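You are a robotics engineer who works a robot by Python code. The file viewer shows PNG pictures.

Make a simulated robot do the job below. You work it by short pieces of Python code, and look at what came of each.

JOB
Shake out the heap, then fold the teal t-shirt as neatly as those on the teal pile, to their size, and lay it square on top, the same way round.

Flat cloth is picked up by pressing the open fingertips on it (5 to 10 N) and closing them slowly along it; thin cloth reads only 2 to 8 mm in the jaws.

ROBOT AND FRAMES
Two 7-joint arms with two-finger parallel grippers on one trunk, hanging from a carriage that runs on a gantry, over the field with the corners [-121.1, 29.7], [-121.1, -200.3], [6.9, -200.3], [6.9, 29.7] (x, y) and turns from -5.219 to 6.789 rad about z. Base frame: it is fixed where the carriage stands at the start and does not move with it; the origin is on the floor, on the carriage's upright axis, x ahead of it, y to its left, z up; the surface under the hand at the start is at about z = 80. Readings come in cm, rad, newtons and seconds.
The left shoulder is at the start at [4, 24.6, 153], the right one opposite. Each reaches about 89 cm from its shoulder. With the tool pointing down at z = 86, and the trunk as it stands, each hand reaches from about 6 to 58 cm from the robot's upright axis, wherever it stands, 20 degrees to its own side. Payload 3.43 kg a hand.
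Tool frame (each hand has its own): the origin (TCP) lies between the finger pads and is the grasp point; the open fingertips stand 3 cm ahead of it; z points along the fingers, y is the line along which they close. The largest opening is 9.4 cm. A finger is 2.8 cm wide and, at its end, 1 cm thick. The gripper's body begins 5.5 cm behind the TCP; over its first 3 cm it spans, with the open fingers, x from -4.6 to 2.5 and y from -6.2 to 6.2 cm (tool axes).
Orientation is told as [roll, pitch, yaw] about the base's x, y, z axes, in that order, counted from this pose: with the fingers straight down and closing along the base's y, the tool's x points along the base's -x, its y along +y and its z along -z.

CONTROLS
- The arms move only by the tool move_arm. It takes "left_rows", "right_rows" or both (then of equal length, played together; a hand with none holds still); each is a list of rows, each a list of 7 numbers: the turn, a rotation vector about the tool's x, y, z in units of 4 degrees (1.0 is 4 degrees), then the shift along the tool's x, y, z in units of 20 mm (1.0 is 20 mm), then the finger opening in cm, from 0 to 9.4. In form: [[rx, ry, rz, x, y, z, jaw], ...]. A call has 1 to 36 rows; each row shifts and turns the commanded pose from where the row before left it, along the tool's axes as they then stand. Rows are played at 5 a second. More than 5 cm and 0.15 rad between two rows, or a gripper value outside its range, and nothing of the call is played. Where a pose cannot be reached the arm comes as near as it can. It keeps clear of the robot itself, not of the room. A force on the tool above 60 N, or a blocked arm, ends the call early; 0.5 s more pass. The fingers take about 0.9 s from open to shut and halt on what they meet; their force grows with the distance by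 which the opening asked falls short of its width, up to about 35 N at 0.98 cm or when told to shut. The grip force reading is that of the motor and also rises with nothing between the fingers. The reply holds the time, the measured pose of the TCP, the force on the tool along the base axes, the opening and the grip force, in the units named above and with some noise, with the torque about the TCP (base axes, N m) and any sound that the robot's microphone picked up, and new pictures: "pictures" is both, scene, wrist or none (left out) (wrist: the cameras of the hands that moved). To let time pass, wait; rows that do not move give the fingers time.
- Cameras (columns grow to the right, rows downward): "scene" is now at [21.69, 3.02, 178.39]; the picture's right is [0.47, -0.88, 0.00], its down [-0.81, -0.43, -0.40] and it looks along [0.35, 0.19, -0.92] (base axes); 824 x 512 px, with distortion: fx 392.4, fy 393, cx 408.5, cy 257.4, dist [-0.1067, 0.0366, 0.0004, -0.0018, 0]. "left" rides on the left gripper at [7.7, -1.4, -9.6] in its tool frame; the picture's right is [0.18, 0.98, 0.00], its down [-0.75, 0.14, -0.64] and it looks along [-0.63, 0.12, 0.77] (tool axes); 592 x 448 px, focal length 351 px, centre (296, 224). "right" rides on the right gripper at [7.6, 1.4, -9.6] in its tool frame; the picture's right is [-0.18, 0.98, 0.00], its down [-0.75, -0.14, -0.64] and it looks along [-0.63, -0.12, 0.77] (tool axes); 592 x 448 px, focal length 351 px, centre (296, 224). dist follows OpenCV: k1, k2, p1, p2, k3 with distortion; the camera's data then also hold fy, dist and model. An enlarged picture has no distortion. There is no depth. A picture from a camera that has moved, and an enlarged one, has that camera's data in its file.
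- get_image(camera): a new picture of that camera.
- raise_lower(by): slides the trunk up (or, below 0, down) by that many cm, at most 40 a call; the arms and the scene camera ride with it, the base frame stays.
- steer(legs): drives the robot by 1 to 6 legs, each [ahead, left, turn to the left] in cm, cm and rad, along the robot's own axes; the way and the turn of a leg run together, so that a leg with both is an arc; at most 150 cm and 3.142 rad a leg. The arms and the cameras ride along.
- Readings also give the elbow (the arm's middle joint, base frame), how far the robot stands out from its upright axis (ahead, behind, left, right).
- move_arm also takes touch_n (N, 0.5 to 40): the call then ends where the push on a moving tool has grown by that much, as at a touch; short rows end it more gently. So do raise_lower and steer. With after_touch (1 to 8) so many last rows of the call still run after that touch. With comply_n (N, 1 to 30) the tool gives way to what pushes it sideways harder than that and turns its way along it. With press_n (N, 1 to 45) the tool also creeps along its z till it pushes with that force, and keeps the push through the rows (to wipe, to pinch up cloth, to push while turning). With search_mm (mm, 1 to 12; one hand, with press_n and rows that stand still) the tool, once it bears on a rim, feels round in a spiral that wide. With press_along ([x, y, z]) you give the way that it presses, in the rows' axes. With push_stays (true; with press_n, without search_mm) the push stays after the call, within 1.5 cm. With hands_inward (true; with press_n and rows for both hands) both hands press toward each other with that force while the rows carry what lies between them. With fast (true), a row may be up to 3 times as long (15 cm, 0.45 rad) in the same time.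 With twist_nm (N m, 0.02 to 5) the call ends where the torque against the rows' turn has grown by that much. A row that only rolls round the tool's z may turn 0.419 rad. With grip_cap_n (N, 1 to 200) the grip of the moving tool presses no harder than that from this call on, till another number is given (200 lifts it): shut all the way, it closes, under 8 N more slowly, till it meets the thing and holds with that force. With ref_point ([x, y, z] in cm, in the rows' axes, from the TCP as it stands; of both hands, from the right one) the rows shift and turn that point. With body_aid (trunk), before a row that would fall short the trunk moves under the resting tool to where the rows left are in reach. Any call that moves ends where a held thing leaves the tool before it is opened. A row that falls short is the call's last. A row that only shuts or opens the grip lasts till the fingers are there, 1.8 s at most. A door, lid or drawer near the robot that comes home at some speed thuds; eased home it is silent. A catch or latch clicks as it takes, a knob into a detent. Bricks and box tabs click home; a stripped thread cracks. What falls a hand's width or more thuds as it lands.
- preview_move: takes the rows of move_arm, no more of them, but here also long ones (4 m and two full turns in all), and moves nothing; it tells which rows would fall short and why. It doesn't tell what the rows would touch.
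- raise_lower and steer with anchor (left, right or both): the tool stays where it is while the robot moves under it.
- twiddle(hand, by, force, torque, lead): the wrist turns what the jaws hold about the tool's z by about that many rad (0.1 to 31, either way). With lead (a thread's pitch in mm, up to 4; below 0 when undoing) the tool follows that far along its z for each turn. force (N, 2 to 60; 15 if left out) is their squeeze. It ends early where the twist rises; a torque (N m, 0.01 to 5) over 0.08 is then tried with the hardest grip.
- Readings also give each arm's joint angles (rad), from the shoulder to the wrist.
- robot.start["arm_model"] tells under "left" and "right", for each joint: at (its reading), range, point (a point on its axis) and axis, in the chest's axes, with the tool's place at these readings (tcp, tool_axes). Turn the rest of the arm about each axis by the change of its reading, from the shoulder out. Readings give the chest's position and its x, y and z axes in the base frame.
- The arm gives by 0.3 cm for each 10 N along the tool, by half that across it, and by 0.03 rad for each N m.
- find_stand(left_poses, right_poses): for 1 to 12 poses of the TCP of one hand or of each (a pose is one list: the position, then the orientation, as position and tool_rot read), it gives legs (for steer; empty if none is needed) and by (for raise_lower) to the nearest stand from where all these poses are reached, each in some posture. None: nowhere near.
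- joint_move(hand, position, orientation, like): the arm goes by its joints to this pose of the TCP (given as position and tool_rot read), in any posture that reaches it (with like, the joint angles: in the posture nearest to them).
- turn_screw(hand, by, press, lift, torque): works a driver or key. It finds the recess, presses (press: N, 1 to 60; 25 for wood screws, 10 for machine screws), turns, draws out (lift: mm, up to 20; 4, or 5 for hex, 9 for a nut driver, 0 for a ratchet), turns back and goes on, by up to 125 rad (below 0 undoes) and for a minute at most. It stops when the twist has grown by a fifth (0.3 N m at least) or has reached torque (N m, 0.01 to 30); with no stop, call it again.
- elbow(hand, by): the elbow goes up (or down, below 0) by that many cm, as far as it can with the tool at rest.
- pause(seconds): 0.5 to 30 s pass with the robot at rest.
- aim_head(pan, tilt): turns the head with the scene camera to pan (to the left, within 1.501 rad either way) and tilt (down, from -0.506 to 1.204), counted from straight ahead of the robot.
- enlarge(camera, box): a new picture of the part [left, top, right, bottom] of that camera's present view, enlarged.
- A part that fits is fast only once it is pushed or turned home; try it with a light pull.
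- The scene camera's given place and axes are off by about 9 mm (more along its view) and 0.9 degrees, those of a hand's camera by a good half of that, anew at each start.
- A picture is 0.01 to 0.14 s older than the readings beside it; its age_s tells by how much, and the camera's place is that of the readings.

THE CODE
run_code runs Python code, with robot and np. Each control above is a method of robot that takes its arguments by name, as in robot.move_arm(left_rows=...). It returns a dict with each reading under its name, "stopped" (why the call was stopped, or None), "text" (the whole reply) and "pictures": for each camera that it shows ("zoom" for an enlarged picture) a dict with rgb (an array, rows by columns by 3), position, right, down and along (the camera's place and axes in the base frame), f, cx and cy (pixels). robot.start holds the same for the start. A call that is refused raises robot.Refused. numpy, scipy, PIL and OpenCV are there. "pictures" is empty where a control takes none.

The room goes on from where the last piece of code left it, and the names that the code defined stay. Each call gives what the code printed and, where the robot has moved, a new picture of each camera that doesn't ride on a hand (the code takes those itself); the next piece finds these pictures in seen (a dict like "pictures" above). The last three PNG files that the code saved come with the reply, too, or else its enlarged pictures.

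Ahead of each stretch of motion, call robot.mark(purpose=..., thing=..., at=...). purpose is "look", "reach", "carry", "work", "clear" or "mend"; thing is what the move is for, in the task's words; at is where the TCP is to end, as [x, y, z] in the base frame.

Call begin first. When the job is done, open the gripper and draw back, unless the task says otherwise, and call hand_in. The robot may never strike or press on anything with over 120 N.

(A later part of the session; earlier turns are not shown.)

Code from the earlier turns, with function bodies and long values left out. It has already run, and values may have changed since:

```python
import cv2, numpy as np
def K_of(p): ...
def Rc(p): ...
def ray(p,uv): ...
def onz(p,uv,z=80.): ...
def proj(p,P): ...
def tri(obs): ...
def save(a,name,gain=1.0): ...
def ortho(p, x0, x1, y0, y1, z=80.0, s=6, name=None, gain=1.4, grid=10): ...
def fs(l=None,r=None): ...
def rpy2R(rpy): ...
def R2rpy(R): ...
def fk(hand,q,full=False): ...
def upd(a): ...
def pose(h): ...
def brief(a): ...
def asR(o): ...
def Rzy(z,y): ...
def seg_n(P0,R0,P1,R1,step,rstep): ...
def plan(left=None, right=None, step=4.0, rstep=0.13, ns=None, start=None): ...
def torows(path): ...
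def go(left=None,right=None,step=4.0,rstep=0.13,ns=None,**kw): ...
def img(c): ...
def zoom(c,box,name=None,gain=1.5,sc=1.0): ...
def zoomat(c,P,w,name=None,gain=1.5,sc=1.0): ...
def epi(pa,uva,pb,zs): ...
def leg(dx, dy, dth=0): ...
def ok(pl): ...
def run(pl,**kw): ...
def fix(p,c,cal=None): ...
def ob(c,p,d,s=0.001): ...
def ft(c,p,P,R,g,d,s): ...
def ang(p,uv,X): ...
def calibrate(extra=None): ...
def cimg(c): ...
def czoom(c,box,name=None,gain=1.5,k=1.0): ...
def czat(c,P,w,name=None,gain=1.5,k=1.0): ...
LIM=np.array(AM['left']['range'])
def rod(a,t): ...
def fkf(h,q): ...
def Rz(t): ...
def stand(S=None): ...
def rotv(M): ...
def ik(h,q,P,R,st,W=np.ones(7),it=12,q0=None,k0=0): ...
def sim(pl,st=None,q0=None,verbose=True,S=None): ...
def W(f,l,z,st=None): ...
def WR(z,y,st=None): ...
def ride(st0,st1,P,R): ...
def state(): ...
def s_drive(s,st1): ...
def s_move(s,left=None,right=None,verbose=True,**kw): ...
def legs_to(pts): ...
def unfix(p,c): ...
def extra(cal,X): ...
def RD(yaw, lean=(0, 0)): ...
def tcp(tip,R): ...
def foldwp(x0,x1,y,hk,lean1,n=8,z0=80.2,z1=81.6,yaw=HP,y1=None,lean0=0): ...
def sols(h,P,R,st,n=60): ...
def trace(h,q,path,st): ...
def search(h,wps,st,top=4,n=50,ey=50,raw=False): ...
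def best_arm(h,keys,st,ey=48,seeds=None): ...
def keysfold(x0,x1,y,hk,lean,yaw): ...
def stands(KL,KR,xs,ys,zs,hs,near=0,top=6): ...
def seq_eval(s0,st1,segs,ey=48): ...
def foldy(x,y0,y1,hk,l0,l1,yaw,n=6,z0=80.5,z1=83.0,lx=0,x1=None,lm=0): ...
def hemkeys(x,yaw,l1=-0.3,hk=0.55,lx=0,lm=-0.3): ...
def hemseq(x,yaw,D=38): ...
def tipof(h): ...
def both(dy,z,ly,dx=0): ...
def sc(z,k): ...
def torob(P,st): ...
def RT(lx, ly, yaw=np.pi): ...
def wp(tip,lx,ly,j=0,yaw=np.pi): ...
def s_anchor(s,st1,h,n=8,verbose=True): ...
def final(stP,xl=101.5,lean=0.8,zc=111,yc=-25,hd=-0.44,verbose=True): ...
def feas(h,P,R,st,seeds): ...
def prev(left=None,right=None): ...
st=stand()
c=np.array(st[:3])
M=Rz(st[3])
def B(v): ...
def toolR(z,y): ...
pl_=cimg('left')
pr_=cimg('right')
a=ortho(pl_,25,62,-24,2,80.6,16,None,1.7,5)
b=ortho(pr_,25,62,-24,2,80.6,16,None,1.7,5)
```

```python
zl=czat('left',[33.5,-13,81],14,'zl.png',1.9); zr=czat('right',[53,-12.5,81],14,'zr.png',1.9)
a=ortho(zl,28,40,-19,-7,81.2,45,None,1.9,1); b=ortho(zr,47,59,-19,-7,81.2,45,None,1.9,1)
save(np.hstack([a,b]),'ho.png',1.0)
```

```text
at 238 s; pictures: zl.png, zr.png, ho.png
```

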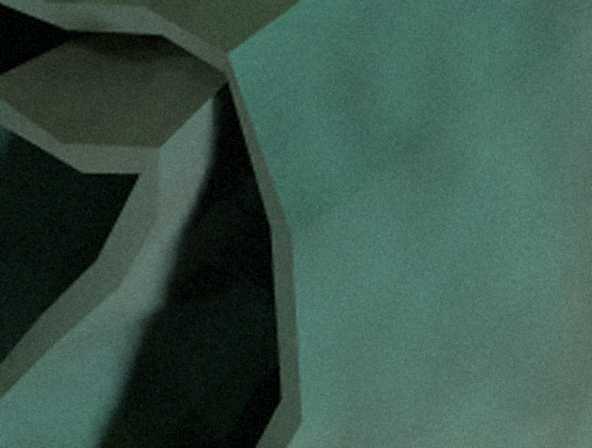

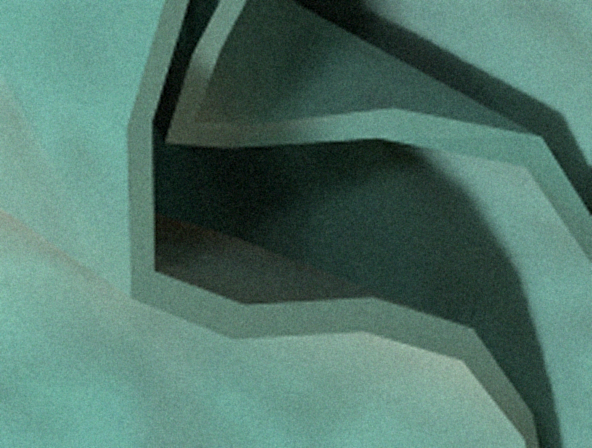

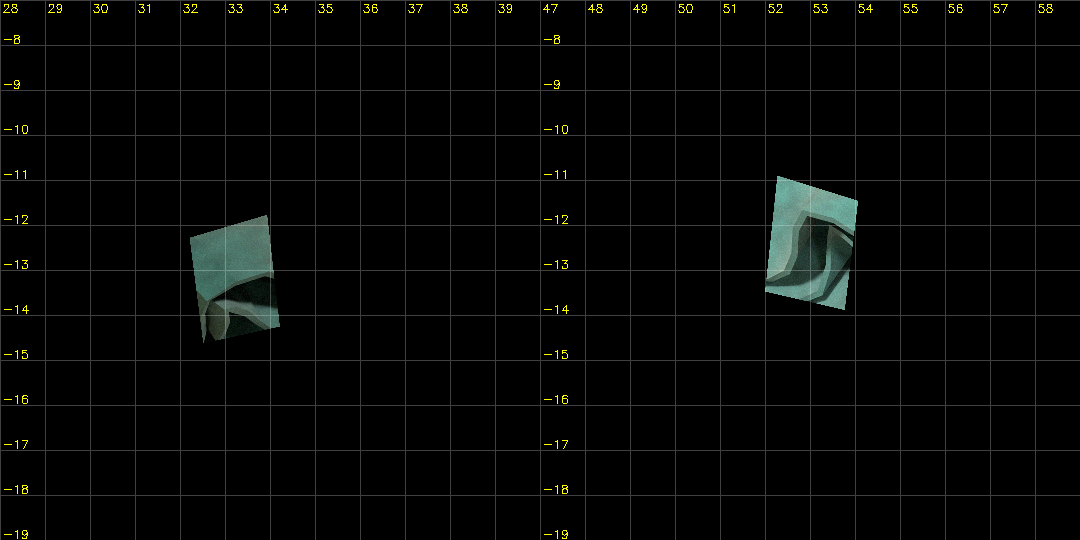

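```python
zl=czat('left',[33.5,-13,81],150,'zl.png',1.7); zr=czat('right',[53,-12.5,81],150,'zr.png',1.7)
a=ortho(zl,28,40,-19,-7,81.2,45,None,1.9,1); b=ortho(zr,47,59,-19,-7,81.2,45,None,1.9,1)
save(np.hstack([a,b]),'ho.png',1.0)
```

```text
at 238 s; pictures: zl.png, zr.png, ho.png
```

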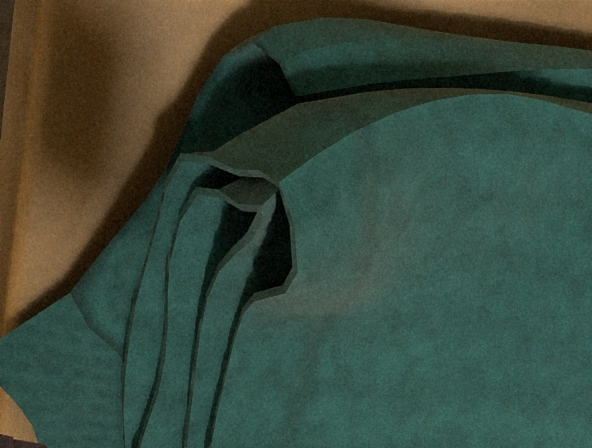

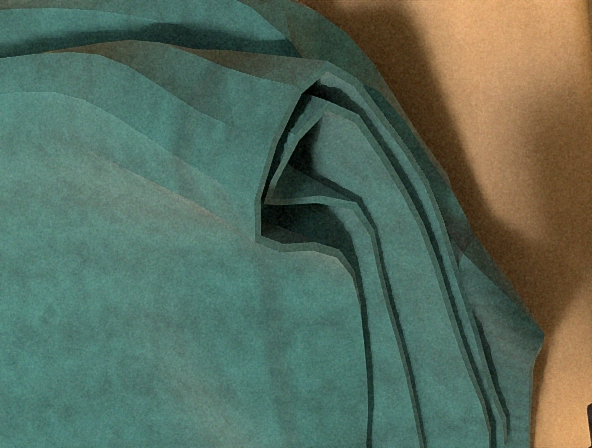

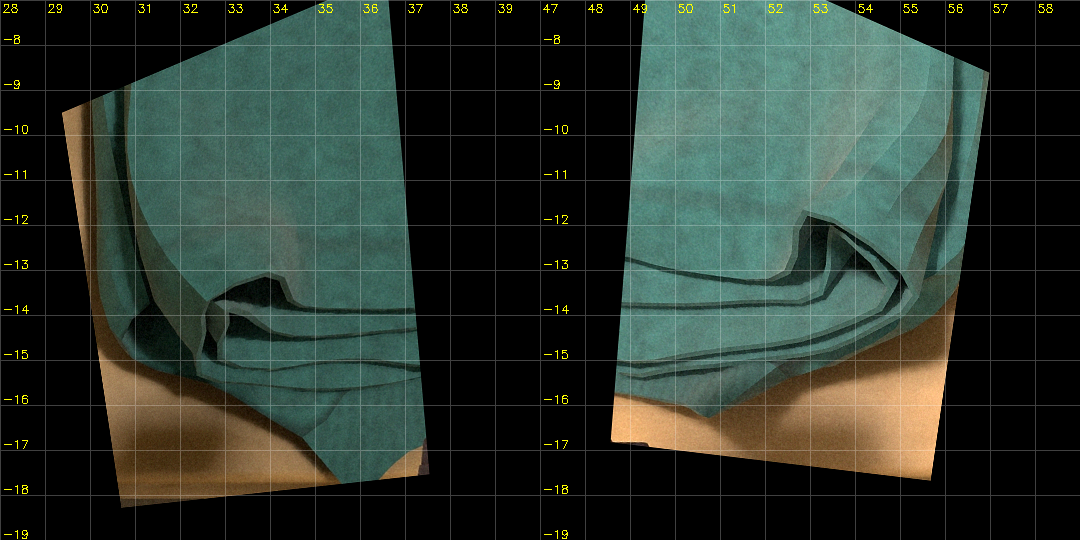

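```python
print(LIM.T)
st0=stand()
def rel(w,st):  # waypoint planned at stand st -> same pose relative to the present stand
    P,R=ride(st,st0,w[0],w[1]); return (P,R,w[2])
def prevseq(seq,step=8,rstep=0.4):
    L=[rel(l,st) for st,l,r in seq]; Rr=[rel(r,st) for st,l,r in seq]
    pl=plan(L,Rr,step=step,rstep=rstep); n=len(pl['left'])-1
    a=robot.preview_move(**{h+'_rows':torows(p)[:36] for h,p in pl.items()})
    return n,a['text']
stP=(0,-15,138,-0.44)
base=[(stP,wp([53.3,-13,90],0,-0.17,6),wp([33.5,-13.3,90],0,-0.17,6))]
print(prevseq(base))
# deliberate clash, to see whether previews check hand against hand
print(prevseq(base+[(stP,wp([44,-13,90],0,-0.17,6),wp([42,-13.3,90],0,-0.17,6))]))
for sp in (16,14,12,10):
    print(sp,prevseq(base+[(stP,wp([43+sp/2,-13,90],0,0,6),wp([43-sp/2,-13,90],0,0,6))]))
```

```text
[[-1.15 -0.4  -2.57  0.03 -1.47 -2.01 -3.  ]
 [ 2.97  2.57  2.57  2.51  1.47  2.01  3.  ]]
(6, 'every row is in reach')
(8, 'left hand would fall short: row 7, 8 (row 7: the arm would meet the other arm; short by 0.6 cm and 0.0 rad; another posture of the arm reaches the last pose; with body_aid the robot looks for a place from which the rows are in reach)\nright hand would fall short: row 8 (row 8: the arm would meet the other arm; short by 3.3 cm and 0.0 rad; another posture of the arm reaches the last pose; with body_aid the robot looks for a place from which the rows are in reach)')
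16 (7, 'every row is in reach')
14 (7, 'every row is in reach')
12 (7, 'every row is in reach')
10 (7, 'right hand would fall short: row 7 (row 7: the arm would meet the other arm; short by 1.1 cm and 0.035 rad; the last pose is in reach with the trunk moved by -30.0 cm; with body_aid the robot looks for a place from which the rows are in reach)')
at 238 s; pictures: scene
```

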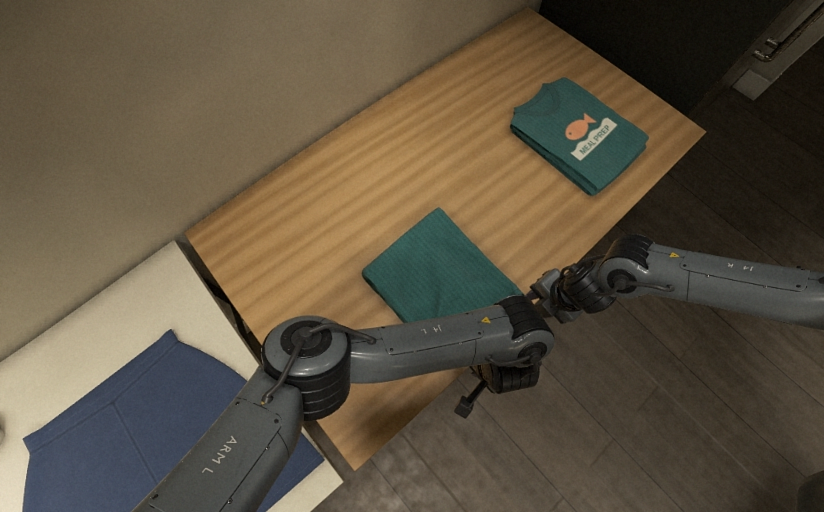

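```python
def twohand(xl,sp,lean,lyl,lyr,hd,zc,dy,zt=89,leanr=None):
    leanr=lean if leanr is None else leanr
    st=(6.6,6.5+dy,zc,hd); stP=(0,-15,138,hd)
    seq=[(stP,wp([53.3,-13,90],0,-0.17,6),wp([33.5,-13.3,90],0,-0.17,6)),
         (stP,wp([60,-17,113],0.5,0),wp([40.7,-17,113],0.5,-0.2)),
         (st,wp([xl,6.5,zt],lean,lyl),wp([xl-sp,6.5,zt],leanr,lyr))]
    return prevseq(seq)
for hd,zc,lean,lyl,lyr,dy in [(-0.4,110,0.8,0.15,-0.3,2),(-0.4,110,0.95,0.15,-0.3,2),(-0.35,106,0.8,0.15,-0.3,2),(-0.35,106,0.95,0.15,-0.3,2),(-0.45,106,0.95,0.15,-0.3,2)]:
    for xl in (98,100,102,104):
        n,t=twohand(xl,18.5,lean,lyl,lyr,hd,zc,dy); print(hd,zc,lean,xl,n,' | '.join(s[:110] for s in t.split('\n')))
```

```text
-0.4 110 0.8 98 13 every row is in reach
-0.4 110 0.8 100 14 every row is in reach
-0.4 110 0.8 102 14 left hand would fall short: row 14 (row 14: joint 3 at its end (1 is at the shoulder); short by 0.4 cm and 0.0 | right hand would fall short: row 14 (row 14: joint 2 at its end (1 is at the shoulder); short by 2.0 cm and 0.
-0.4 110 0.8 104 14 left hand would fall short: row 14 (row 14: joint 3 at its end (1 is at the shoulder); short by 2.8 cm and 0.0 | right hand would fall short: row 14 (row 14: joint 2 at its end (1 is at the shoulder); short by 4.4 cm and 0.
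-0.4 110 0.95 98 13 every row is in reach
-0.4 110 0.95 100 14 every row is in reach
-0.4 110 0.95 102 14 every row is in reach
-0.4 110 0.95 104 14 right hand would fall short: row 14 (row 14: joint 2 at its end (1 is at the shoulder); short by 1.5 cm and 0.
-0.35 106 0.8 98 14 every row is in reach
-0.35 106 0.8 100 14 every row is in reach
-0.35 106 0.8 102 14 left hand would fall short: row 14 (row 14: joint 3 at its end (1 is at the shoulder); short by 1.9 cm and 0.0
-0.35 106 0.8 104 14 left hand would fall short: row 14 (row 14: joint 3 at its end (1 is at the shoulder); short by 4.3 cm and 0.0 | right hand would fall short: row 14 (row 14: joint 2 at its end (1 is at the shoulder); short by 2.4 cm and 0.
-0.35 106 0.95 98 14 every row is in reach
-0.35 106 0.95 100 14 every row is in reach
-0.35 106 0.95 102 14 every row is in reach
-0.35 106 0.95 104 14 left hand would fall short: row 14 (row 14: joint 3 at its end (1 is at the shoulder); short by 1.4 cm and 0.0
-0.45 106 0.95 98 14 every row is in reach
-0.45 106 0.95 100 14 every row is in reach
-0.45 106 0.95 102 14 right hand would fall short: row 14 (row 14: joint 2 at its end (1 is at the shoulder); short by 0.9 cm and 0.
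-0.45 106 0.95 104 14 right hand would fall short: row 14 (row 14: joint 2 at its end (1 is at the shoulder); short by 3.4 cm and 0.
at 238 s; pictures: scene
```

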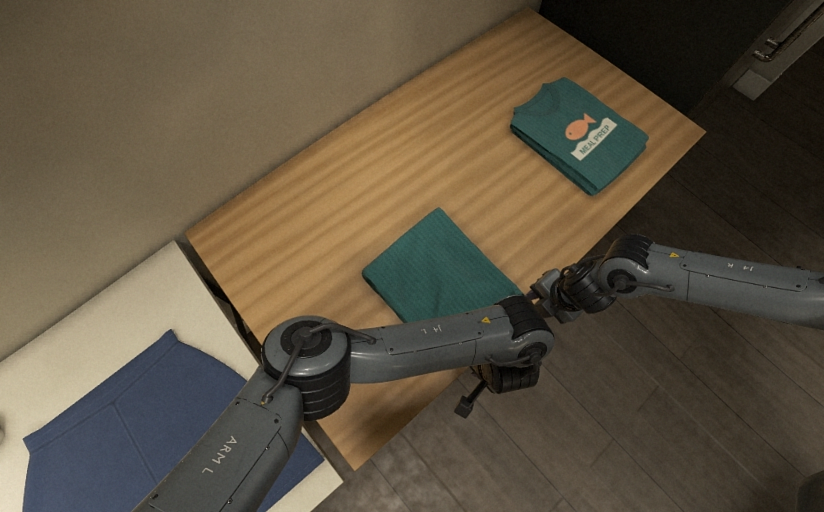

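```python
print(stand(), robot.pause.__name__ if hasattr(robot.pause,'__name__') else '')
def full(stP,xl=102,dy=4.5,zc=110,lean=0.95,v=True):
    dz=stP[2]-zc; yh=stP[1]-dy; xo=stP[0]-6.6
    Ls=[wp([53.3,-12.6,88],0,-0.17,6.5),wp([53.3,-12.4,80.6],0,-0.17),wp([53.3,-9.7,80.7],0,-0.45),wp([53.3,-7,95],0.1,-0.2),wp([58,-6,112],0.4,0),wp([xl+xo,yh,89+dz],lean,0.15)]
    Rs=[wp([33.5,-13.5,88],0,-0.17,6.5),wp([33.5,-13.3,80.6],0,-0.17),wp([33.5,-10.7,80.7],0,-0.45),wp([33.5,-8,95],0.1,-0.3),wp([38.7,-7,112],0.4,-0.3),wp([xl+xo-18.3,yh,89+dz],lean,-0.3)]
    s=s_drive(state(),stP)
    if v:
        for a,b in((0,1),(1,3),(3,5),(5,6)): s=s_move(s,left=Ls[a:b],right=Rs[a:b])
    print(prevseq([(stP,l,r) for l,r in zip(Ls,Rs)],step=6))
for stP in [(6.6,-17,145.6,-0.4),(0,-15,145.6,-0.4),(6.6,-17,138,-0.4)]:
    print('==',stP); full(stP)
```

```text
(6.1, -34.57, 145.62, 1.008) call
== (6.6, -17, 145.6, -0.4)
 left n=14 err 0.00/0.00 q [ 1.3   0.46 -2.12  1.49 -1.05 -0.22 -0.11] margin [1.67 0.15 0.44 0.94 0.03 1.31 1.  ] 
     elbow [ 52.34   4.23 135.45] maxy 4.2 minz 109.6 minx 39.3
 right n=14 err 0.00/0.00 q [ 1.05 -0.15 -2.02  1.45 -0.98 -0.4  -0.42] margin [1.81 0.25 0.55 0.59 0.48 1.45 2.58] 
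     elbow [ 29.65 -44.79 128.09] maxy -17.2 minz 109.6 minx 7.1
 left n=5 err 0.00/0.00 q [ 1.1   0.16 -2.22  0.99 -1.17 -0.12 -0.17] margin [1.74 0.57 0.34 0.95 0.29 1.79 2.79] 
     elbow [ 48.12  -4.48 128.71] maxy 3.1 minz 100.4 minx 48.1
 right n=5 err 0.00/0.00 q [ 0.9  -0.08 -2.11  1.25 -0.55 -0.21 -0.75] margin [1.97 0.19 0.45 1.16 0.57 1.62 2.25] 
     elbow [ 26.09 -46.   123.46] maxy -17.0 minz 100.4 minx 26.1
 left n=9 err 0.00/0.00 q [ 1.79  0.99 -2.05  2.26 -1.29 -0.49  0.06] margin [1.18 0.71 0.38 0.25 0.18 1.51 2.91] 
     elbow [ 49.32  20.86 148.71] maxy 20.9 minz 104.5 minx 49.3
 right n=9 err 0.00/0.00 q [ 1.38 -0.22 -1.68  1.9  -1.28 -0.61 -0.01] margin [1.58 0.18 0.49 0.61 0.18 1.39 2.34] 
     elbow [ 34.03 -43.82 139.28] maxy -13.5 minz 104.3 minx 27.3
 left n=12 err 0.00/0.00 q [ 1.59  0.23 -2.02  0.4  -0.56 -0.08 -0.88] margin [1.17 0.63 0.53 0.34 0.21 1.51 2.12] 
     elbow [ 52.76  -4.54 144.94] maxy 20.1 minz 132.8 minx 49.7
 right n=12 err 0.00/0.00 q [ 1.53 -0.3  -1.72  0.61 -0.49 -0.07 -1.2 ] margin [1.42 0.1  0.84 0.57 0.23 1.4  1.8 ] 
     elbow [ 34.68 -41.61 143.98] maxy -14.7 minz 131.9 minx 33.5
(25, 'every row is in reach')
== (0, -15, 145.6, -0.4)
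 left n=14 err 0.00/0.00 q [ 1.31  0.36 -2.14  1.21 -1.03 -0.06 -0.24] margin [1.66 0.15 0.42 1.05 0.04 1.32 1.02] 
     elbow [ 45.61   2.73 135.6 ] maxy 2.7 minz 109.6 minx 32.9
 right n=14 err 0.00/0.00 q [ 1.11 -0.18 -2.01  1.27 -0.95 -0.25 -0.54] margin [1.81 0.22 0.55 0.64 0.51 1.52 2.46] 
     elbow [ 24.14 -42.27 129.91] maxy -17.2 minz 109.6 minx 0.8
 left n=5 err 0.00/0.00 q [ 1.04 -0.04 -2.35  0.46 -1.15  0.15 -0.4 ] margin [1.73 0.36 0.21 0.43 0.32 1.86 2.6 ] 
     elbow [ 37.63  -8.09 126.57] maxy 1.3 minz 100.4 minx 37.6
 right n=5 err 0.00/0.00 q [ 0.93 -0.14 -2.08  1.04 -0.59 -0.04 -0.81] margin [1.92 0.14 0.45 0.95 0.58 1.78 2.19] 
     elbow [ 20.7  -42.37 124.61] maxy -17.0 minz 100.4 minx 20.7
 left n=9 err 0.00/0.00 q [ 1.78  0.93 -2.03  2.02 -1.21 -0.41 -0.11] margin [1.19 0.6  0.37 0.49 0.26 1.59 2.72] 
     elbow [ 43.79  20.8  148.85] maxy 20.8 minz 104.5 minx 43.1
 right n=9 err 0.00/0.00 q [ 1.45 -0.15 -1.7   1.77 -1.13 -0.5  -0.22] margin [1.52 0.25 0.53 0.74 0.34 1.51 2.27] 
     elbow [ 27.46 -44.34 141.27] maxy -13.5 minz 104.3 minx 21.9
 left n=11 err 0.00/0.00 q [ 1.59  0.22 -2.03  0.41 -0.56 -0.07 -0.87] margin [1.18 0.63 0.53 0.37 0.29 1.58 2.13] 
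     elbow [ 46.16  -2.56 144.98] maxy 19.9 minz 132.8 minx 44.2
 right n=11 err 0.00/0.00 q [ 1.56 -0.3  -1.79  0.62 -0.47 -0.04 -1.13] margin [1.39 0.1  0.78 0.58 0.39 1.52 1.87] 
     elbow [ 28.1  -39.55 144.47] maxy -14.6 minz 132.0 minx 27.1
(24, 'every row is in reach')
== (6.6, -17, 138, -0.4)
 left n=14 err 0.00/0.00 q [ 1.34  0.58 -1.93  1.68 -1.28 -0.25 -0.05] margin [1.62 0.15 0.64 0.81 0.02 1.32 0.99] 
     elbow [ 52.78   7.7  130.14] maxy 7.7 minz 105.4 minx 39.5
 right n=14 err 0.00/0.00 q [ 1.18 -0.14 -1.92  1.65 -1.13 -0.37 -0.24] margin [1.78 0.26 0.62 0.52 0.33 1.46 2.76] 
     elbow [ 31.57 -46.06 124.53] maxy -17.2 minz 105.4 minx 6.9
 left n=5 err 0.00/0.00 q [ 1.21  0.32 -2.04  1.28 -1.37 -0.24 -0.09] margin [1.69 0.72 0.52 0.93 0.1  1.72 2.84] 
     elbow [ 50.94  -0.34 124.87] maxy 6.9 minz 100.4 minx 50.9
 right n=5 err 0.00/0.00 q [ 1.02 -0.02 -2.02  1.52 -0.68 -0.29 -0.61] margin [1.84 0.24 0.54 0.96 0.41 1.62 2.39] 
     elbow [ 27.97 -49.08 119.23] maxy -17.0 minz 100.4 minx 28.0
 left n=9 err 0.00/0.00 q [ 1.92  1.03 -1.91  2.33 -1.46 -0.3   0.12] margin [1.05 0.84 0.56 0.18 0.   1.67 2.87] 
     elbow [ 48.25  21.94 143.88] maxy 21.9 minz 104.5 minx 48.2
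 right n=9 err 0.00/0.00 q [ 1.55 -0.25 -1.53  1.97 -1.4  -0.45  0.13] margin [1.42 0.16 0.59 0.55 0.07 1.54 2.5 ] 
     elbow [ 34.65 -43.34 137.46] maxy -13.5 minz 104.3 minx 29.1
 left n=12 err 0.00/0.00 q [ 1.58  0.23 -1.97  0.4  -0.57 -0.1  -0.93] margin [1.06 0.63 0.59 0.29 0.05 1.56 2.08] 
     elbow [ 52.77  -4.49 137.19] maxy 21.1 minz 129.6 minx 48.8
 right n=12 err 0.00/0.00 q [ 1.53 -0.3  -1.71  0.61 -0.5  -0.08 -1.21] margin [1.41 0.1  0.85 0.57 0.12 1.51 1.79] 
     elbow [ 34.68 -41.62 136.28] maxy -14.7 minz 129.2 minx 33.6
(25, 'every row is in reach')
at 238 s; pictures: scene
```

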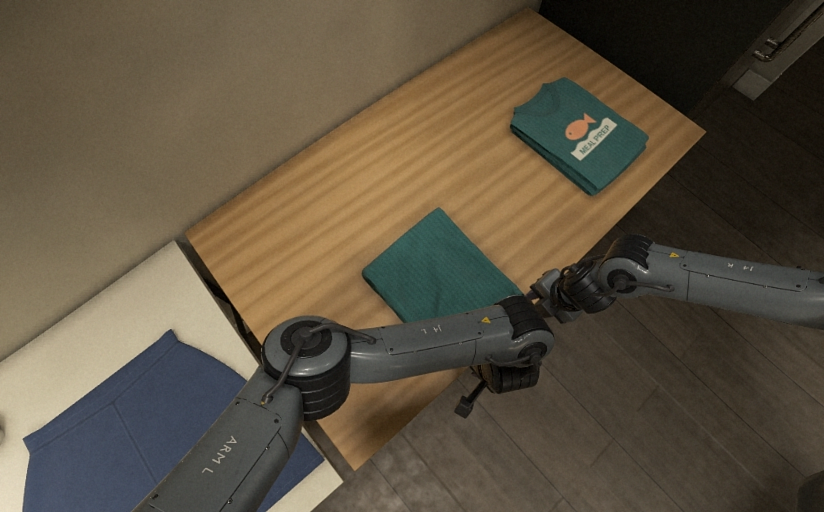

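```python
robot.mark(purpose='reach',thing='folded teal t-shirt',at=[53.3,-12.6,91])
a=robot.steer(legs=legs_to([(6.5,-17,-0.4)])); brief(a)
a=robot.aim_head(pan=0.6,tilt=1.1); brief(a)
p=cimg('scene'); save(p['rgb'],'sc.png',1.3)
```

```text
t 242.2 stopped: None
  left [28.02, -41.15, 94.04] [0.197, 0.0, -1.384] F [-1.5, 2.0, -0.3] gap 3.01 gf 0.0 elb [36.7, -17.8, 126.7]
  right [31.48, -60.09, 94.06] [-0.201, 0.0, 1.754] F [2.0, -0.8, -0.6] gap 3.01 gf 0.1 elb [6.7, -73.9, 137.0]
  base [6.23, -17.1, -0.38] chest [6.34, -17.12, 145.62]
   ['stops so far: 2']
t 243.7 stopped: None
  left [28.06, -41.14, 94.04] [0.197, 0.0, -1.382] F [-1.5, 2.0, -0.4] gap 3.01 gf 0.1 elb [36.7, -17.8, 126.7]
  right [31.52, -60.08, 94.06] [-0.201, 0.0, 1.754] F [2.1, -0.8, -0.7] gap 3.01 gf 0.0 elb [6.7, -73.9, 137.0]
  base [6.22, -17.1, -0.38] chest [6.35, -17.12, 145.62]
   ['stops so far: 2']
at 244 s; pictures: scene, sc.png
```

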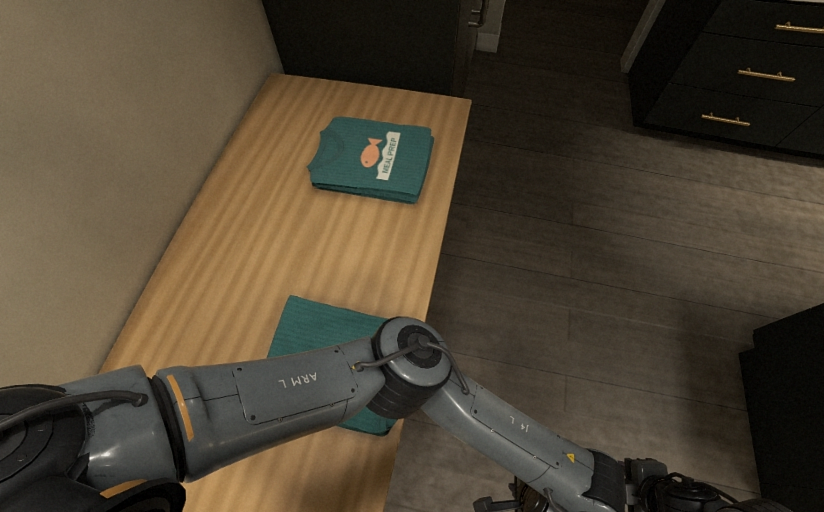

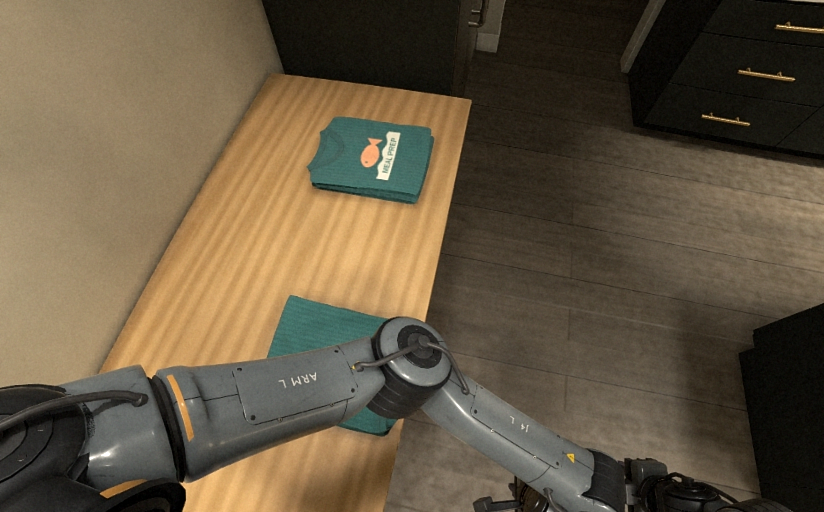

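```python
L=[wp([53.3,-12.5,85.5],0,-0.17,7.2)]; R_=[wp([33.3,-13.4,85.5],0,-0.17,7.2)]
pl=plan(L,R_,step=3.8); sim(pl)
if ok(pl):
    robot.mark(purpose='reach',thing='shoulders of the folded teal t-shirt',at=[float(v) for v in L[0][0]])
    run(pl)
    pl_=cimg('left'); pr_=cimg('right')
    save(np.hstack([pl_['rgb'],pr_['rgb']]),'hands.png',1.5)
    a=ortho(pr_,27,41,-20,-6,80.5,40,None,1.7,1); b=ortho(pl_,46,60,-20,-6,80.5,40,None,1.7,1)
    save(np.hstack([a,b]),'ho.png',1.0)
```

```text
left n=14 err 0.00/0.00 q [ 1.27  0.39 -2.19  1.4  -0.98 -0.18 -0.13] margin [1.69 0.15 0.38 0.99 0.04 1.31 1.01] 
     elbow [ 51.31   2.9  134.46] maxy 2.9 minz 107.1 minx 39.1
 right n=14 err 0.00/0.00 q [ 1.01 -0.16 -2.04  1.38 -0.93 -0.4  -0.47] margin [1.82 0.25 0.52 0.62 0.54 1.46 2.53] 
     elbow [ 29.21 -44.12 126.88] maxy -17.1 minz 107.1 minx 8.1
preview 14 rows: every row is in reach
t 246.9 stopped: None
  left [53.32, -13.04, 88.35] [-0.171, 0.002, 3.138] F [-1.5, 0.4, -0.2] gap 7.19 gf 0.0 elb [51.0, 3.5, 133.8]
  right [33.31, -13.93, 88.31] [-0.171, 0.0, 3.14] F [-1.3, -2.2, 0.5] gap 7.22 gf 0.1 elb [29.3, -44.2, 126.8]
  base [6.22, -17.1, -0.38] chest [6.34, -17.14, 145.59]
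   ["left joints allow a turn about the tool's z of: [2.967, -3.491]", "right joints allow a turn about the tool's z of: [5.934, -2.793]", 'stops so far: 2']
  q [1.248, 0.403, -2.136, 1.384, -1.011, -0.204, -0.164] [1.011, -0.152, -2.044, 1.384, -0.923, -0.403, -0.464]
at 247 s; pictures: scene, hands.png, ho.png
```

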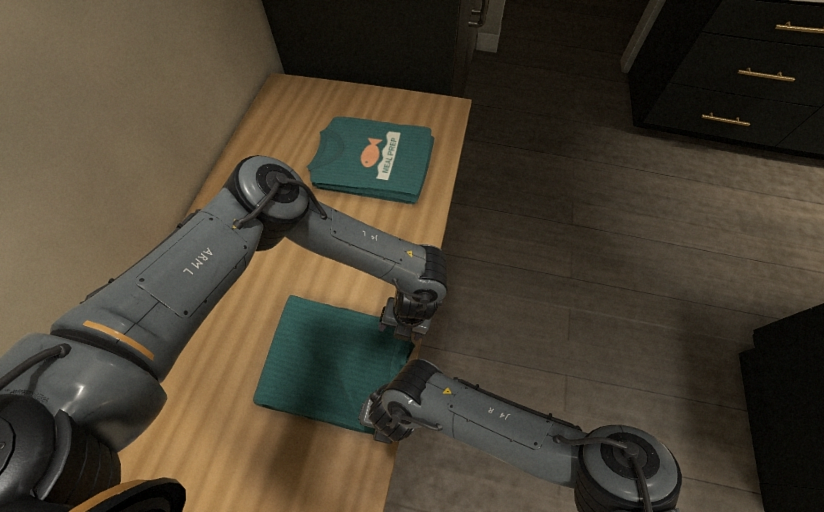

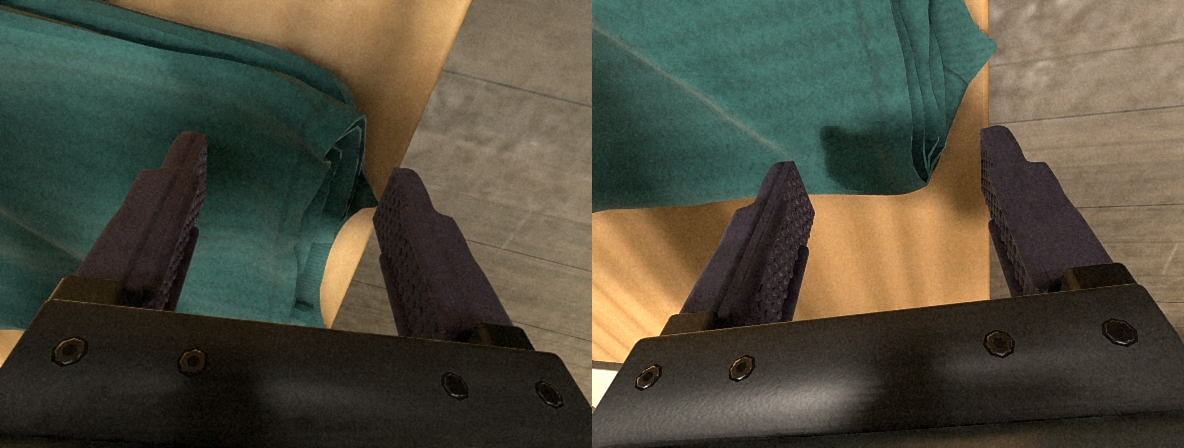

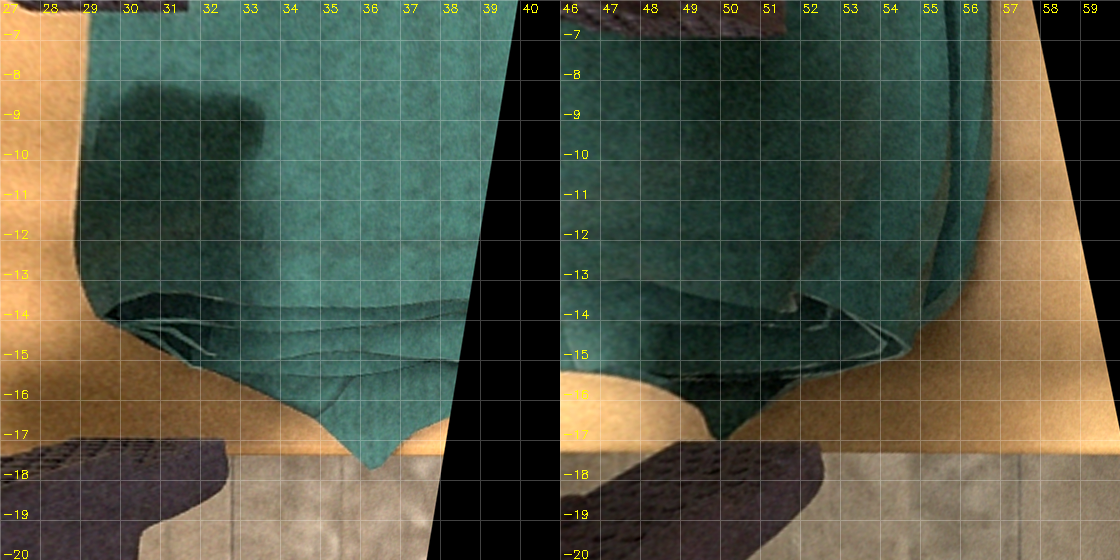

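```python
L=[wp([53.3,-12.55,81.7],0,-0.17,7.2)]; R_=[wp([33.2,-13.25,81.7],0,-0.17,7.2)]
pl=plan(L,R_,ns=[3])
if ok(pl):
    robot.mark(purpose='reach',thing='shoulders of the folded teal t-shirt',at=[53.3,-13.0,84.1])
    run(pl)
    a=robot.move_arm(left_rows=[[0,0,0,0,0,0,7.2]]*4,right_rows=[[0,0,0,0,0,0,7.2]]*4,press_n=6); brief(a)
    print(tipof('left'),tipof('right'),a['left_wrist_torque'],a['right_wrist_torque'])
    pl_=cimg('left'); pr_=cimg('right')
    save(np.hstack([pl_['rgb'],pr_['rgb']]),'hands.png',1.6)
```

```text
preview 3 rows: every row is in reach
t 248.0 stopped: None
  left [53.31, -13.0, 84.6] [-0.171, 0.002, 3.142] F [0.3, -0.7, -0.4] gap 7.19 gf 0.0 elb [49.9, 2.1, 131.3]
  right [33.2, -13.76, 84.61] [-0.171, 0.0, 3.14] F [1.0, -0.9, 1.1] gap 7.22 gf 0.1 elb [28.2, -42.8, 125.1]
  base [6.22, -17.1, -0.38] chest [6.36, -17.12, 145.6]
   ["left joints allow a turn about the tool's z of: [2.967, -6.283]", "right joints allow a turn about the tool's z of: [5.585, -2.793]", 'stops so far: 2']
  q [1.171, 0.351, -2.154, 1.25, -0.949, -0.192, -0.215] [0.946, -0.18, -2.094, 1.257, -0.845, -0.384, -0.545]
t 249.2 stopped: None
  left [53.28, -12.92, 83.94] [-0.171, 0.002, 3.142] F [-0.6, -0.1, 1.8] gap 7.19 gf 0.1 elb [49.6, 1.9, 130.8]
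  right [33.17, -13.68, 84.2] [-0.171, 0.0, 3.138] F [-1.7, -2.1, 1.3] gap 7.22 gf 0.1 elb [28.1, -42.6, 124.9]
  base [6.23, -17.1, -0.38] chest [6.36, -17.12, 145.6]
   ["left joints allow a turn about the tool's z of: [2.967, -6.283]", "right joints allow a turn about the tool's z of: [5.411, -2.793]", 'stops so far: 2']
[ 53.29 -12.43  81.08] [ 33.17 -13.19  81.34] [-0.16, -0.09, -0.03] [0.26, -0.28, -0.06]
at 249 s; pictures: scene, hands.png
```

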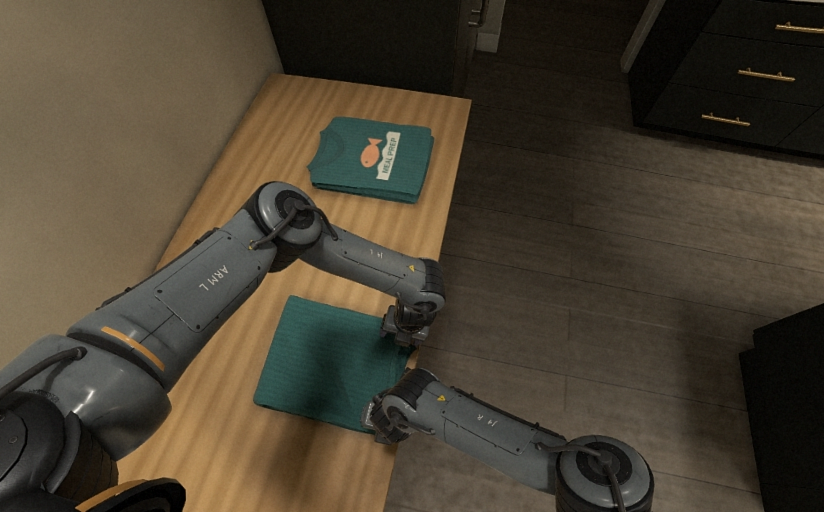

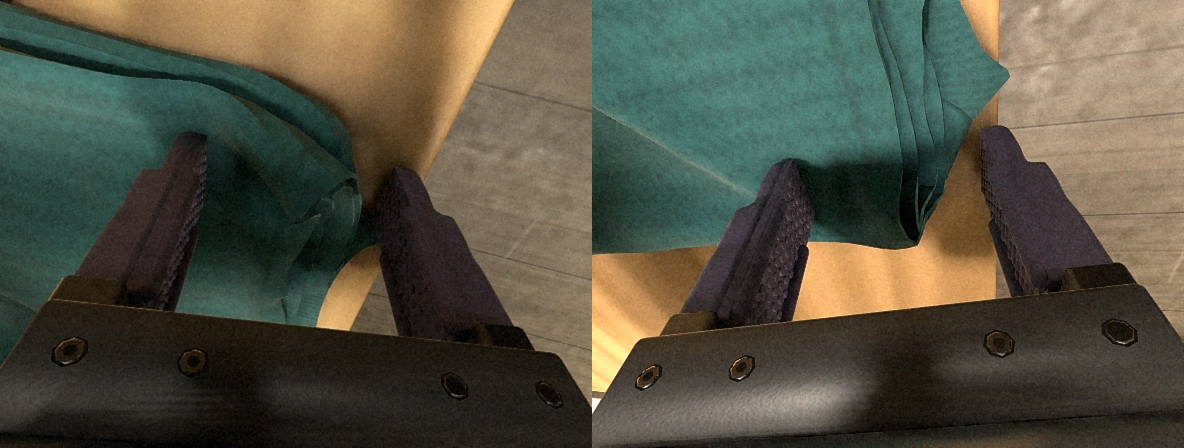

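```python
Z0=80.30
PIN={}
for h,hi in(('left',1.35),('right',1.6)):
    t=tipof(h); PIN[h]=dict(x=t[0],yi=t[1]+3.6*np.cos(0.17),hi=hi)
print(PIN)
def pinchwp(h,g,j,cap=0.42,pre=0.12,dth=0.0):
    c=PIN[h]; th=min(cap,np.arcsin(min(0.9,c['hi']/(g+1)))+dth)
    T=[c['x'],c['yi']-g/2*np.cos(th),Z0+c['hi']-g/2*np.sin(th)-pre]
    return wp(T,0,-th,j)
G=[7.2,7.2,6.8,6.4,6.0,5.6,5.2,4.8,4.4]; J=[7.2,6.8,6.4,6.0,5.6,5.2,4.8,4.4,4.4]
L=[pinchwp('left',g,j,dth=0.005) for g,j in zip(G,J)]; R_=[pinchwp('right',g,j,dth=0.008) for g,j in zip(G,J)]
pl=plan(L,R_,ns=[1]*len(G)); sim(pl)
if ok(pl):
    robot.mark(purpose='reach',thing='all layers at the shoulders of the folded teal t-shirt',at=[float(v) for v in L[-1][0]])
    a=run(pl)
    print(tipof('left'),tipof('right'),a['left_wrist_torque'],a['right_wrist_torque'])
    pl_=cimg('left'); pr_=cimg('right')
    save(np.hstack([pl_['rgb'],pr_['rgb']]),'hands.png',1.6)
    zl=zoom('left',[170,70,430,265],None,1.8); zr=zoom('right',[170,70,430,265],None,1.8)
    save(np.hstack([zl['rgb'],zr['rgb']]),'z.png',1.8)
```

```text
{'left': {'x': np.float64(53.28551438319241), 'yi': np.float64(-8.87840578959128), 'hi': 1.35}, 'right': {'x': np.float64(33.17177292317429), 'yi': np.float64(-9.638411261550834), 'hi': 1.6}}
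 left n=9 err 0.00/0.00 q [ 1.15  0.3  -2.17  1.18 -1.01 -0.18 -0.2 ] margin [1.81 0.71 0.39 1.14 0.45 1.82 2.78] 
     elbow [ 49.43   0.47 130.45] maxy 1.9 minz 102.1 minx 49.4
 right n=9 err 0.00/0.00 q [ 0.92 -0.13 -2.1   1.26 -0.69 -0.31 -0.65] margin [2.03 0.24 0.46 1.21 0.67 1.64 2.36] 
     elbow [ 27.29 -44.5  124.28] maxy -17.6 minz 102.0 minx 27.3
preview 9 rows: every row is in reach
t 252.1 stopped: None
  left [53.31, -11.74, 83.8] [-0.253, -0.005, -3.14] F [-1.0, -1.4, 1.7] gap 4.15 gf 0.1 elb [49.2, 0.9, 130.2]
  right [33.22, -12.59, 83.86] [-0.305, 0.002, -3.136] F [-1.2, -2.6, 0.1] gap 4.4 gf 0.1 elb [27.4, -44.4, 124.3]
  base [6.22, -17.1, -0.38] chest [6.36, -17.11, 145.62]
   ["left joints allow a turn about the tool's z of: [2.967, -6.283]", "right joints allow a turn about the tool's z of: [4.712, -2.793]", 'stops so far: 2']
  q [1.136, 0.309, -2.143, 1.166, -1.023, -0.188, -0.229] [0.923, -0.126, -2.098, 1.264, -0.691, -0.318, -0.649]
[ 53.29 -11.01  80.99] [ 33.22 -11.72  81.09] [0.02, -0.08, -0.07] [0.4, -0.28, -0.22]
at 252 s; pictures: scene, hands.png, z.png
```

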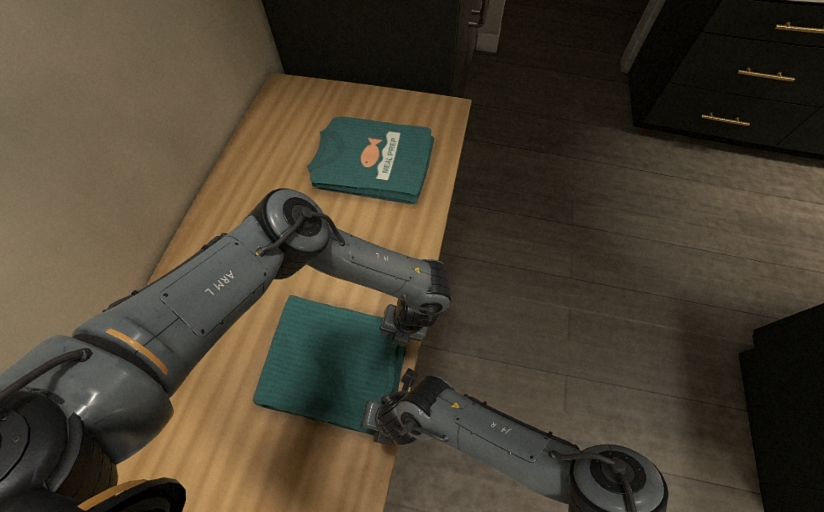

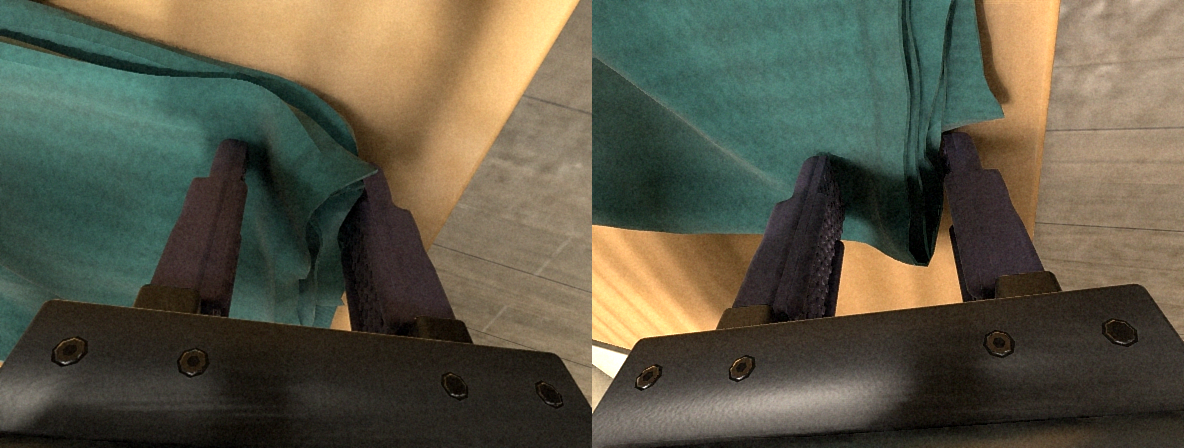

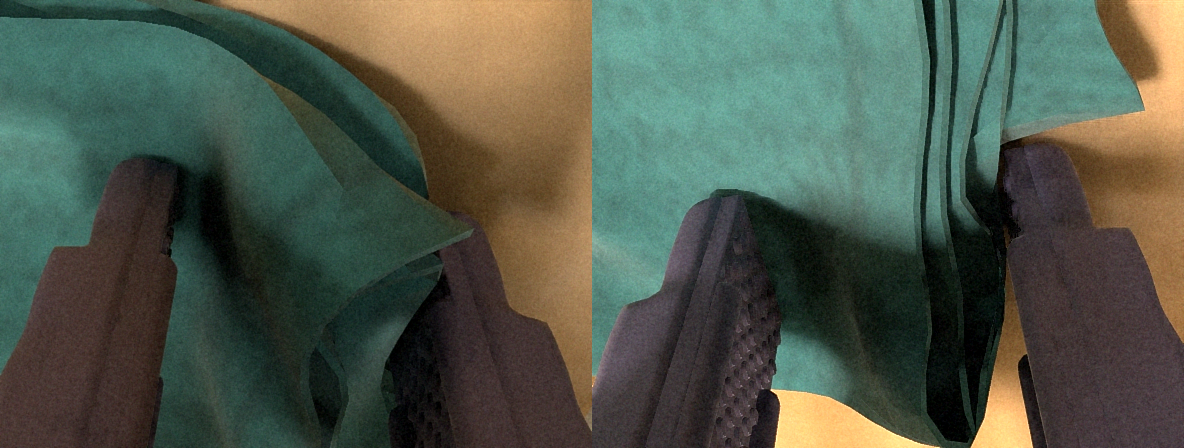

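```python
GL=[4.15,3.8,3.4,3.0,2.6,2.2,1.9,1.7,1.6,1.6]; JL=[3.8,3.4,3.0,2.6,2.2,1.8,1.4,0.7,0,0]
GR=[4.4,4.0,3.6,3.2,2.8,2.4,2.0,1.8,1.7,1.7]; JR=[4.0,3.6,3.2,2.8,2.4,2.0,1.5,0.7,0,0]
L=[pinchwp('left',g,j,pre=0.2,cap=0.43) for g,j in zip(GL,JL)]; R_=[pinchwp('right',g,j,pre=0.27,cap=0.45) for g,j in zip(GR,JR)]
pl=plan(L,R_,ns=[1]*len(GL)); sim(pl)
if ok(pl):
    a=run(pl)
    print(tipof('left'),tipof('right'),a['left_wrist_torque'],a['right_wrist_torque'])
    pl_=cimg('left'); pr_=cimg('right')
    save(np.hstack([pl_['rgb'],pr_['rgb']]),'hands.png',1.6)
    zl=zoom('left',[170,70,430,265],None,1.8); zr=zoom('right',[170,70,430,265],None,1.8)
    save(np.hstack([zl['rgb'],zr['rgb']]),'z.png',1.8)
```

```text
left n=10 err 0.00/0.00 q [ 1.11  0.18 -2.18  1.   -1.18 -0.15 -0.2 ] margin [1.83 0.57 0.38 0.95 0.29 1.81 2.78] 
     elbow [ 47.82  -3.37 128.87] maxy 0.6 minz 100.9 minx 47.7
 right n=10 err 0.00/0.00 q [ 0.9  -0.07 -2.09  1.28 -0.55 -0.23 -0.73] margin [2.05 0.27 0.47 1.22 0.77 1.69 2.26] 
     elbow [ 26.38 -46.27 123.53] maxy -18.2 minz 100.8 minx 26.3
preview 10 rows: every row is in reach
t 255.3 stopped: None
  left [53.3, -10.81, 83.86] [-0.433, -0.002, -3.142] F [0.0, 0.1, 3.6] gap 0.93 gf 34.8 elb [47.7, -3.4, 128.8]
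  right [33.15, -11.6, 84.08] [-0.452, 0.0, -3.142] F [1.1, -0.7, 7.2] gap 0.9 gf 35.1 elb [26.5, -46.41, 123.5]
  base [6.23, -17.1, -0.38] chest [6.37, -17.12, 145.62]
   ["left joints allow a turn about the tool's z of: [2.967, -6.283]", "right joints allow a turn about the tool's z of: [4.538, -2.618]", 'stops so far: 2']
  q [1.105, 0.173, -2.18, 0.99, -1.187, -0.154, -0.208] [0.902, -0.059, -2.087, 1.29, -0.553, -0.237, -0.733]
[53.3  -9.59 81.23] [ 33.15 -10.33  81.47] [0.0, 0.23, -0.02] [0.08, 0.04, -0.15]
at 258 s; pictures: scene, hands.png, z.png
```

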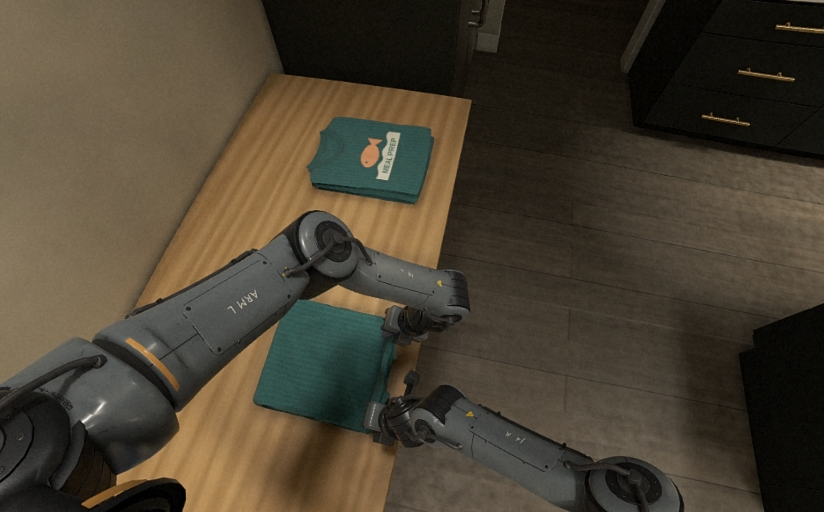

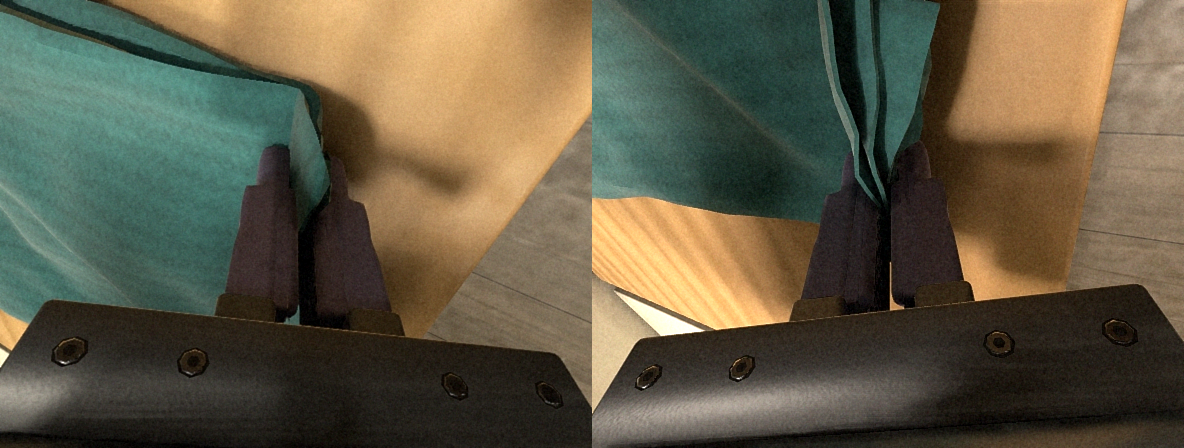

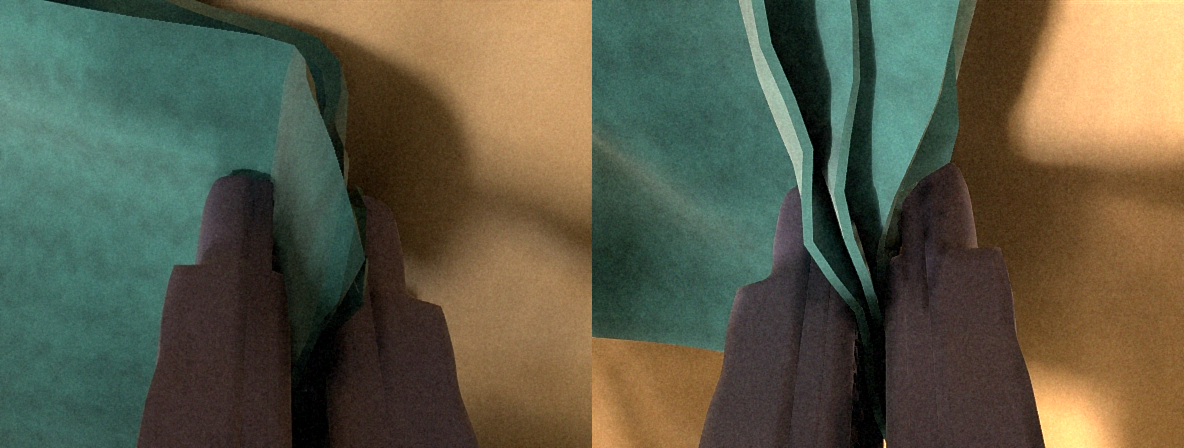

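```python
L=[wp([53.3,-9.3,85],0,-0.38),wp([53.3,-6,97],0.05,-0.15)]; R_=[wp([33.2,-10.0,85.2],0,-0.4),wp([33.3,-6.6,97],0.05,-0.25)]
pl=plan(L,R_,step=2.5); sim(pl)
if ok(pl):
    robot.mark(purpose='carry',thing='folded teal t-shirt',at=[float(v) for v in L[-1][0]])
    a=run(pl)
    pl_=cimg('left'); pr_=cimg('right')
    save(np.hstack([pl_['rgb'],pr_['rgb']]),'hands.png',1.6)
    czat('scene',[43,-2,88],220,'z.png',1.6)
```

```text
left n=8 err 0.00/0.00 q [ 1.45  0.75 -2.06  1.85 -1.19 -0.31 -0.08] margin [1.52 0.65 0.41 0.66 0.26 1.7  2.83] 
     elbow [ 51.46  14.02 140.88] maxy 14.0 minz 103.2 minx 49.1
 right n=8 err 0.00/0.00 q [ 1.13 -0.23 -1.87  1.59 -1.11 -0.44 -0.23] margin [1.84 0.17 0.5  0.92 0.36 1.56 2.32] 
     elbow [ 31.64 -42.13 130.94] maxy -12.0 minz 103.3 minx 27.1
preview 8 rows: every row is in reach
t 263.1 stopped: None
  left [53.03, -6.37, 99.76] [-0.154, 0.051, -3.138] F [-0.1, 0.6, -4.2] gap 0.87 gf 35.4 elb [51.4, 13.9, 140.8]
  right [33.21, -7.35, 99.62] [-0.248, 0.044, 3.14] F [0.4, -2.4, -2.3] gap 0.84 gf 34.9 elb [31.8, -42.0, 131.1]
  base [6.23, -17.1, -0.38] chest [6.34, -17.12, 145.71]
   ["left joints allow a turn about the tool's z of: [2.967, -3.142]", "right joints allow a turn about the tool's z of: [3.491, -2.967]", 'stops so far: 2']
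  q [1.442, 0.738, -2.059, 1.847, -1.189, -0.307, -0.08] [1.131, -0.234, -1.878, 1.581, -1.1, -0.431, -0.225]
at 264 s; pictures: scene, hands.png, z.png
```

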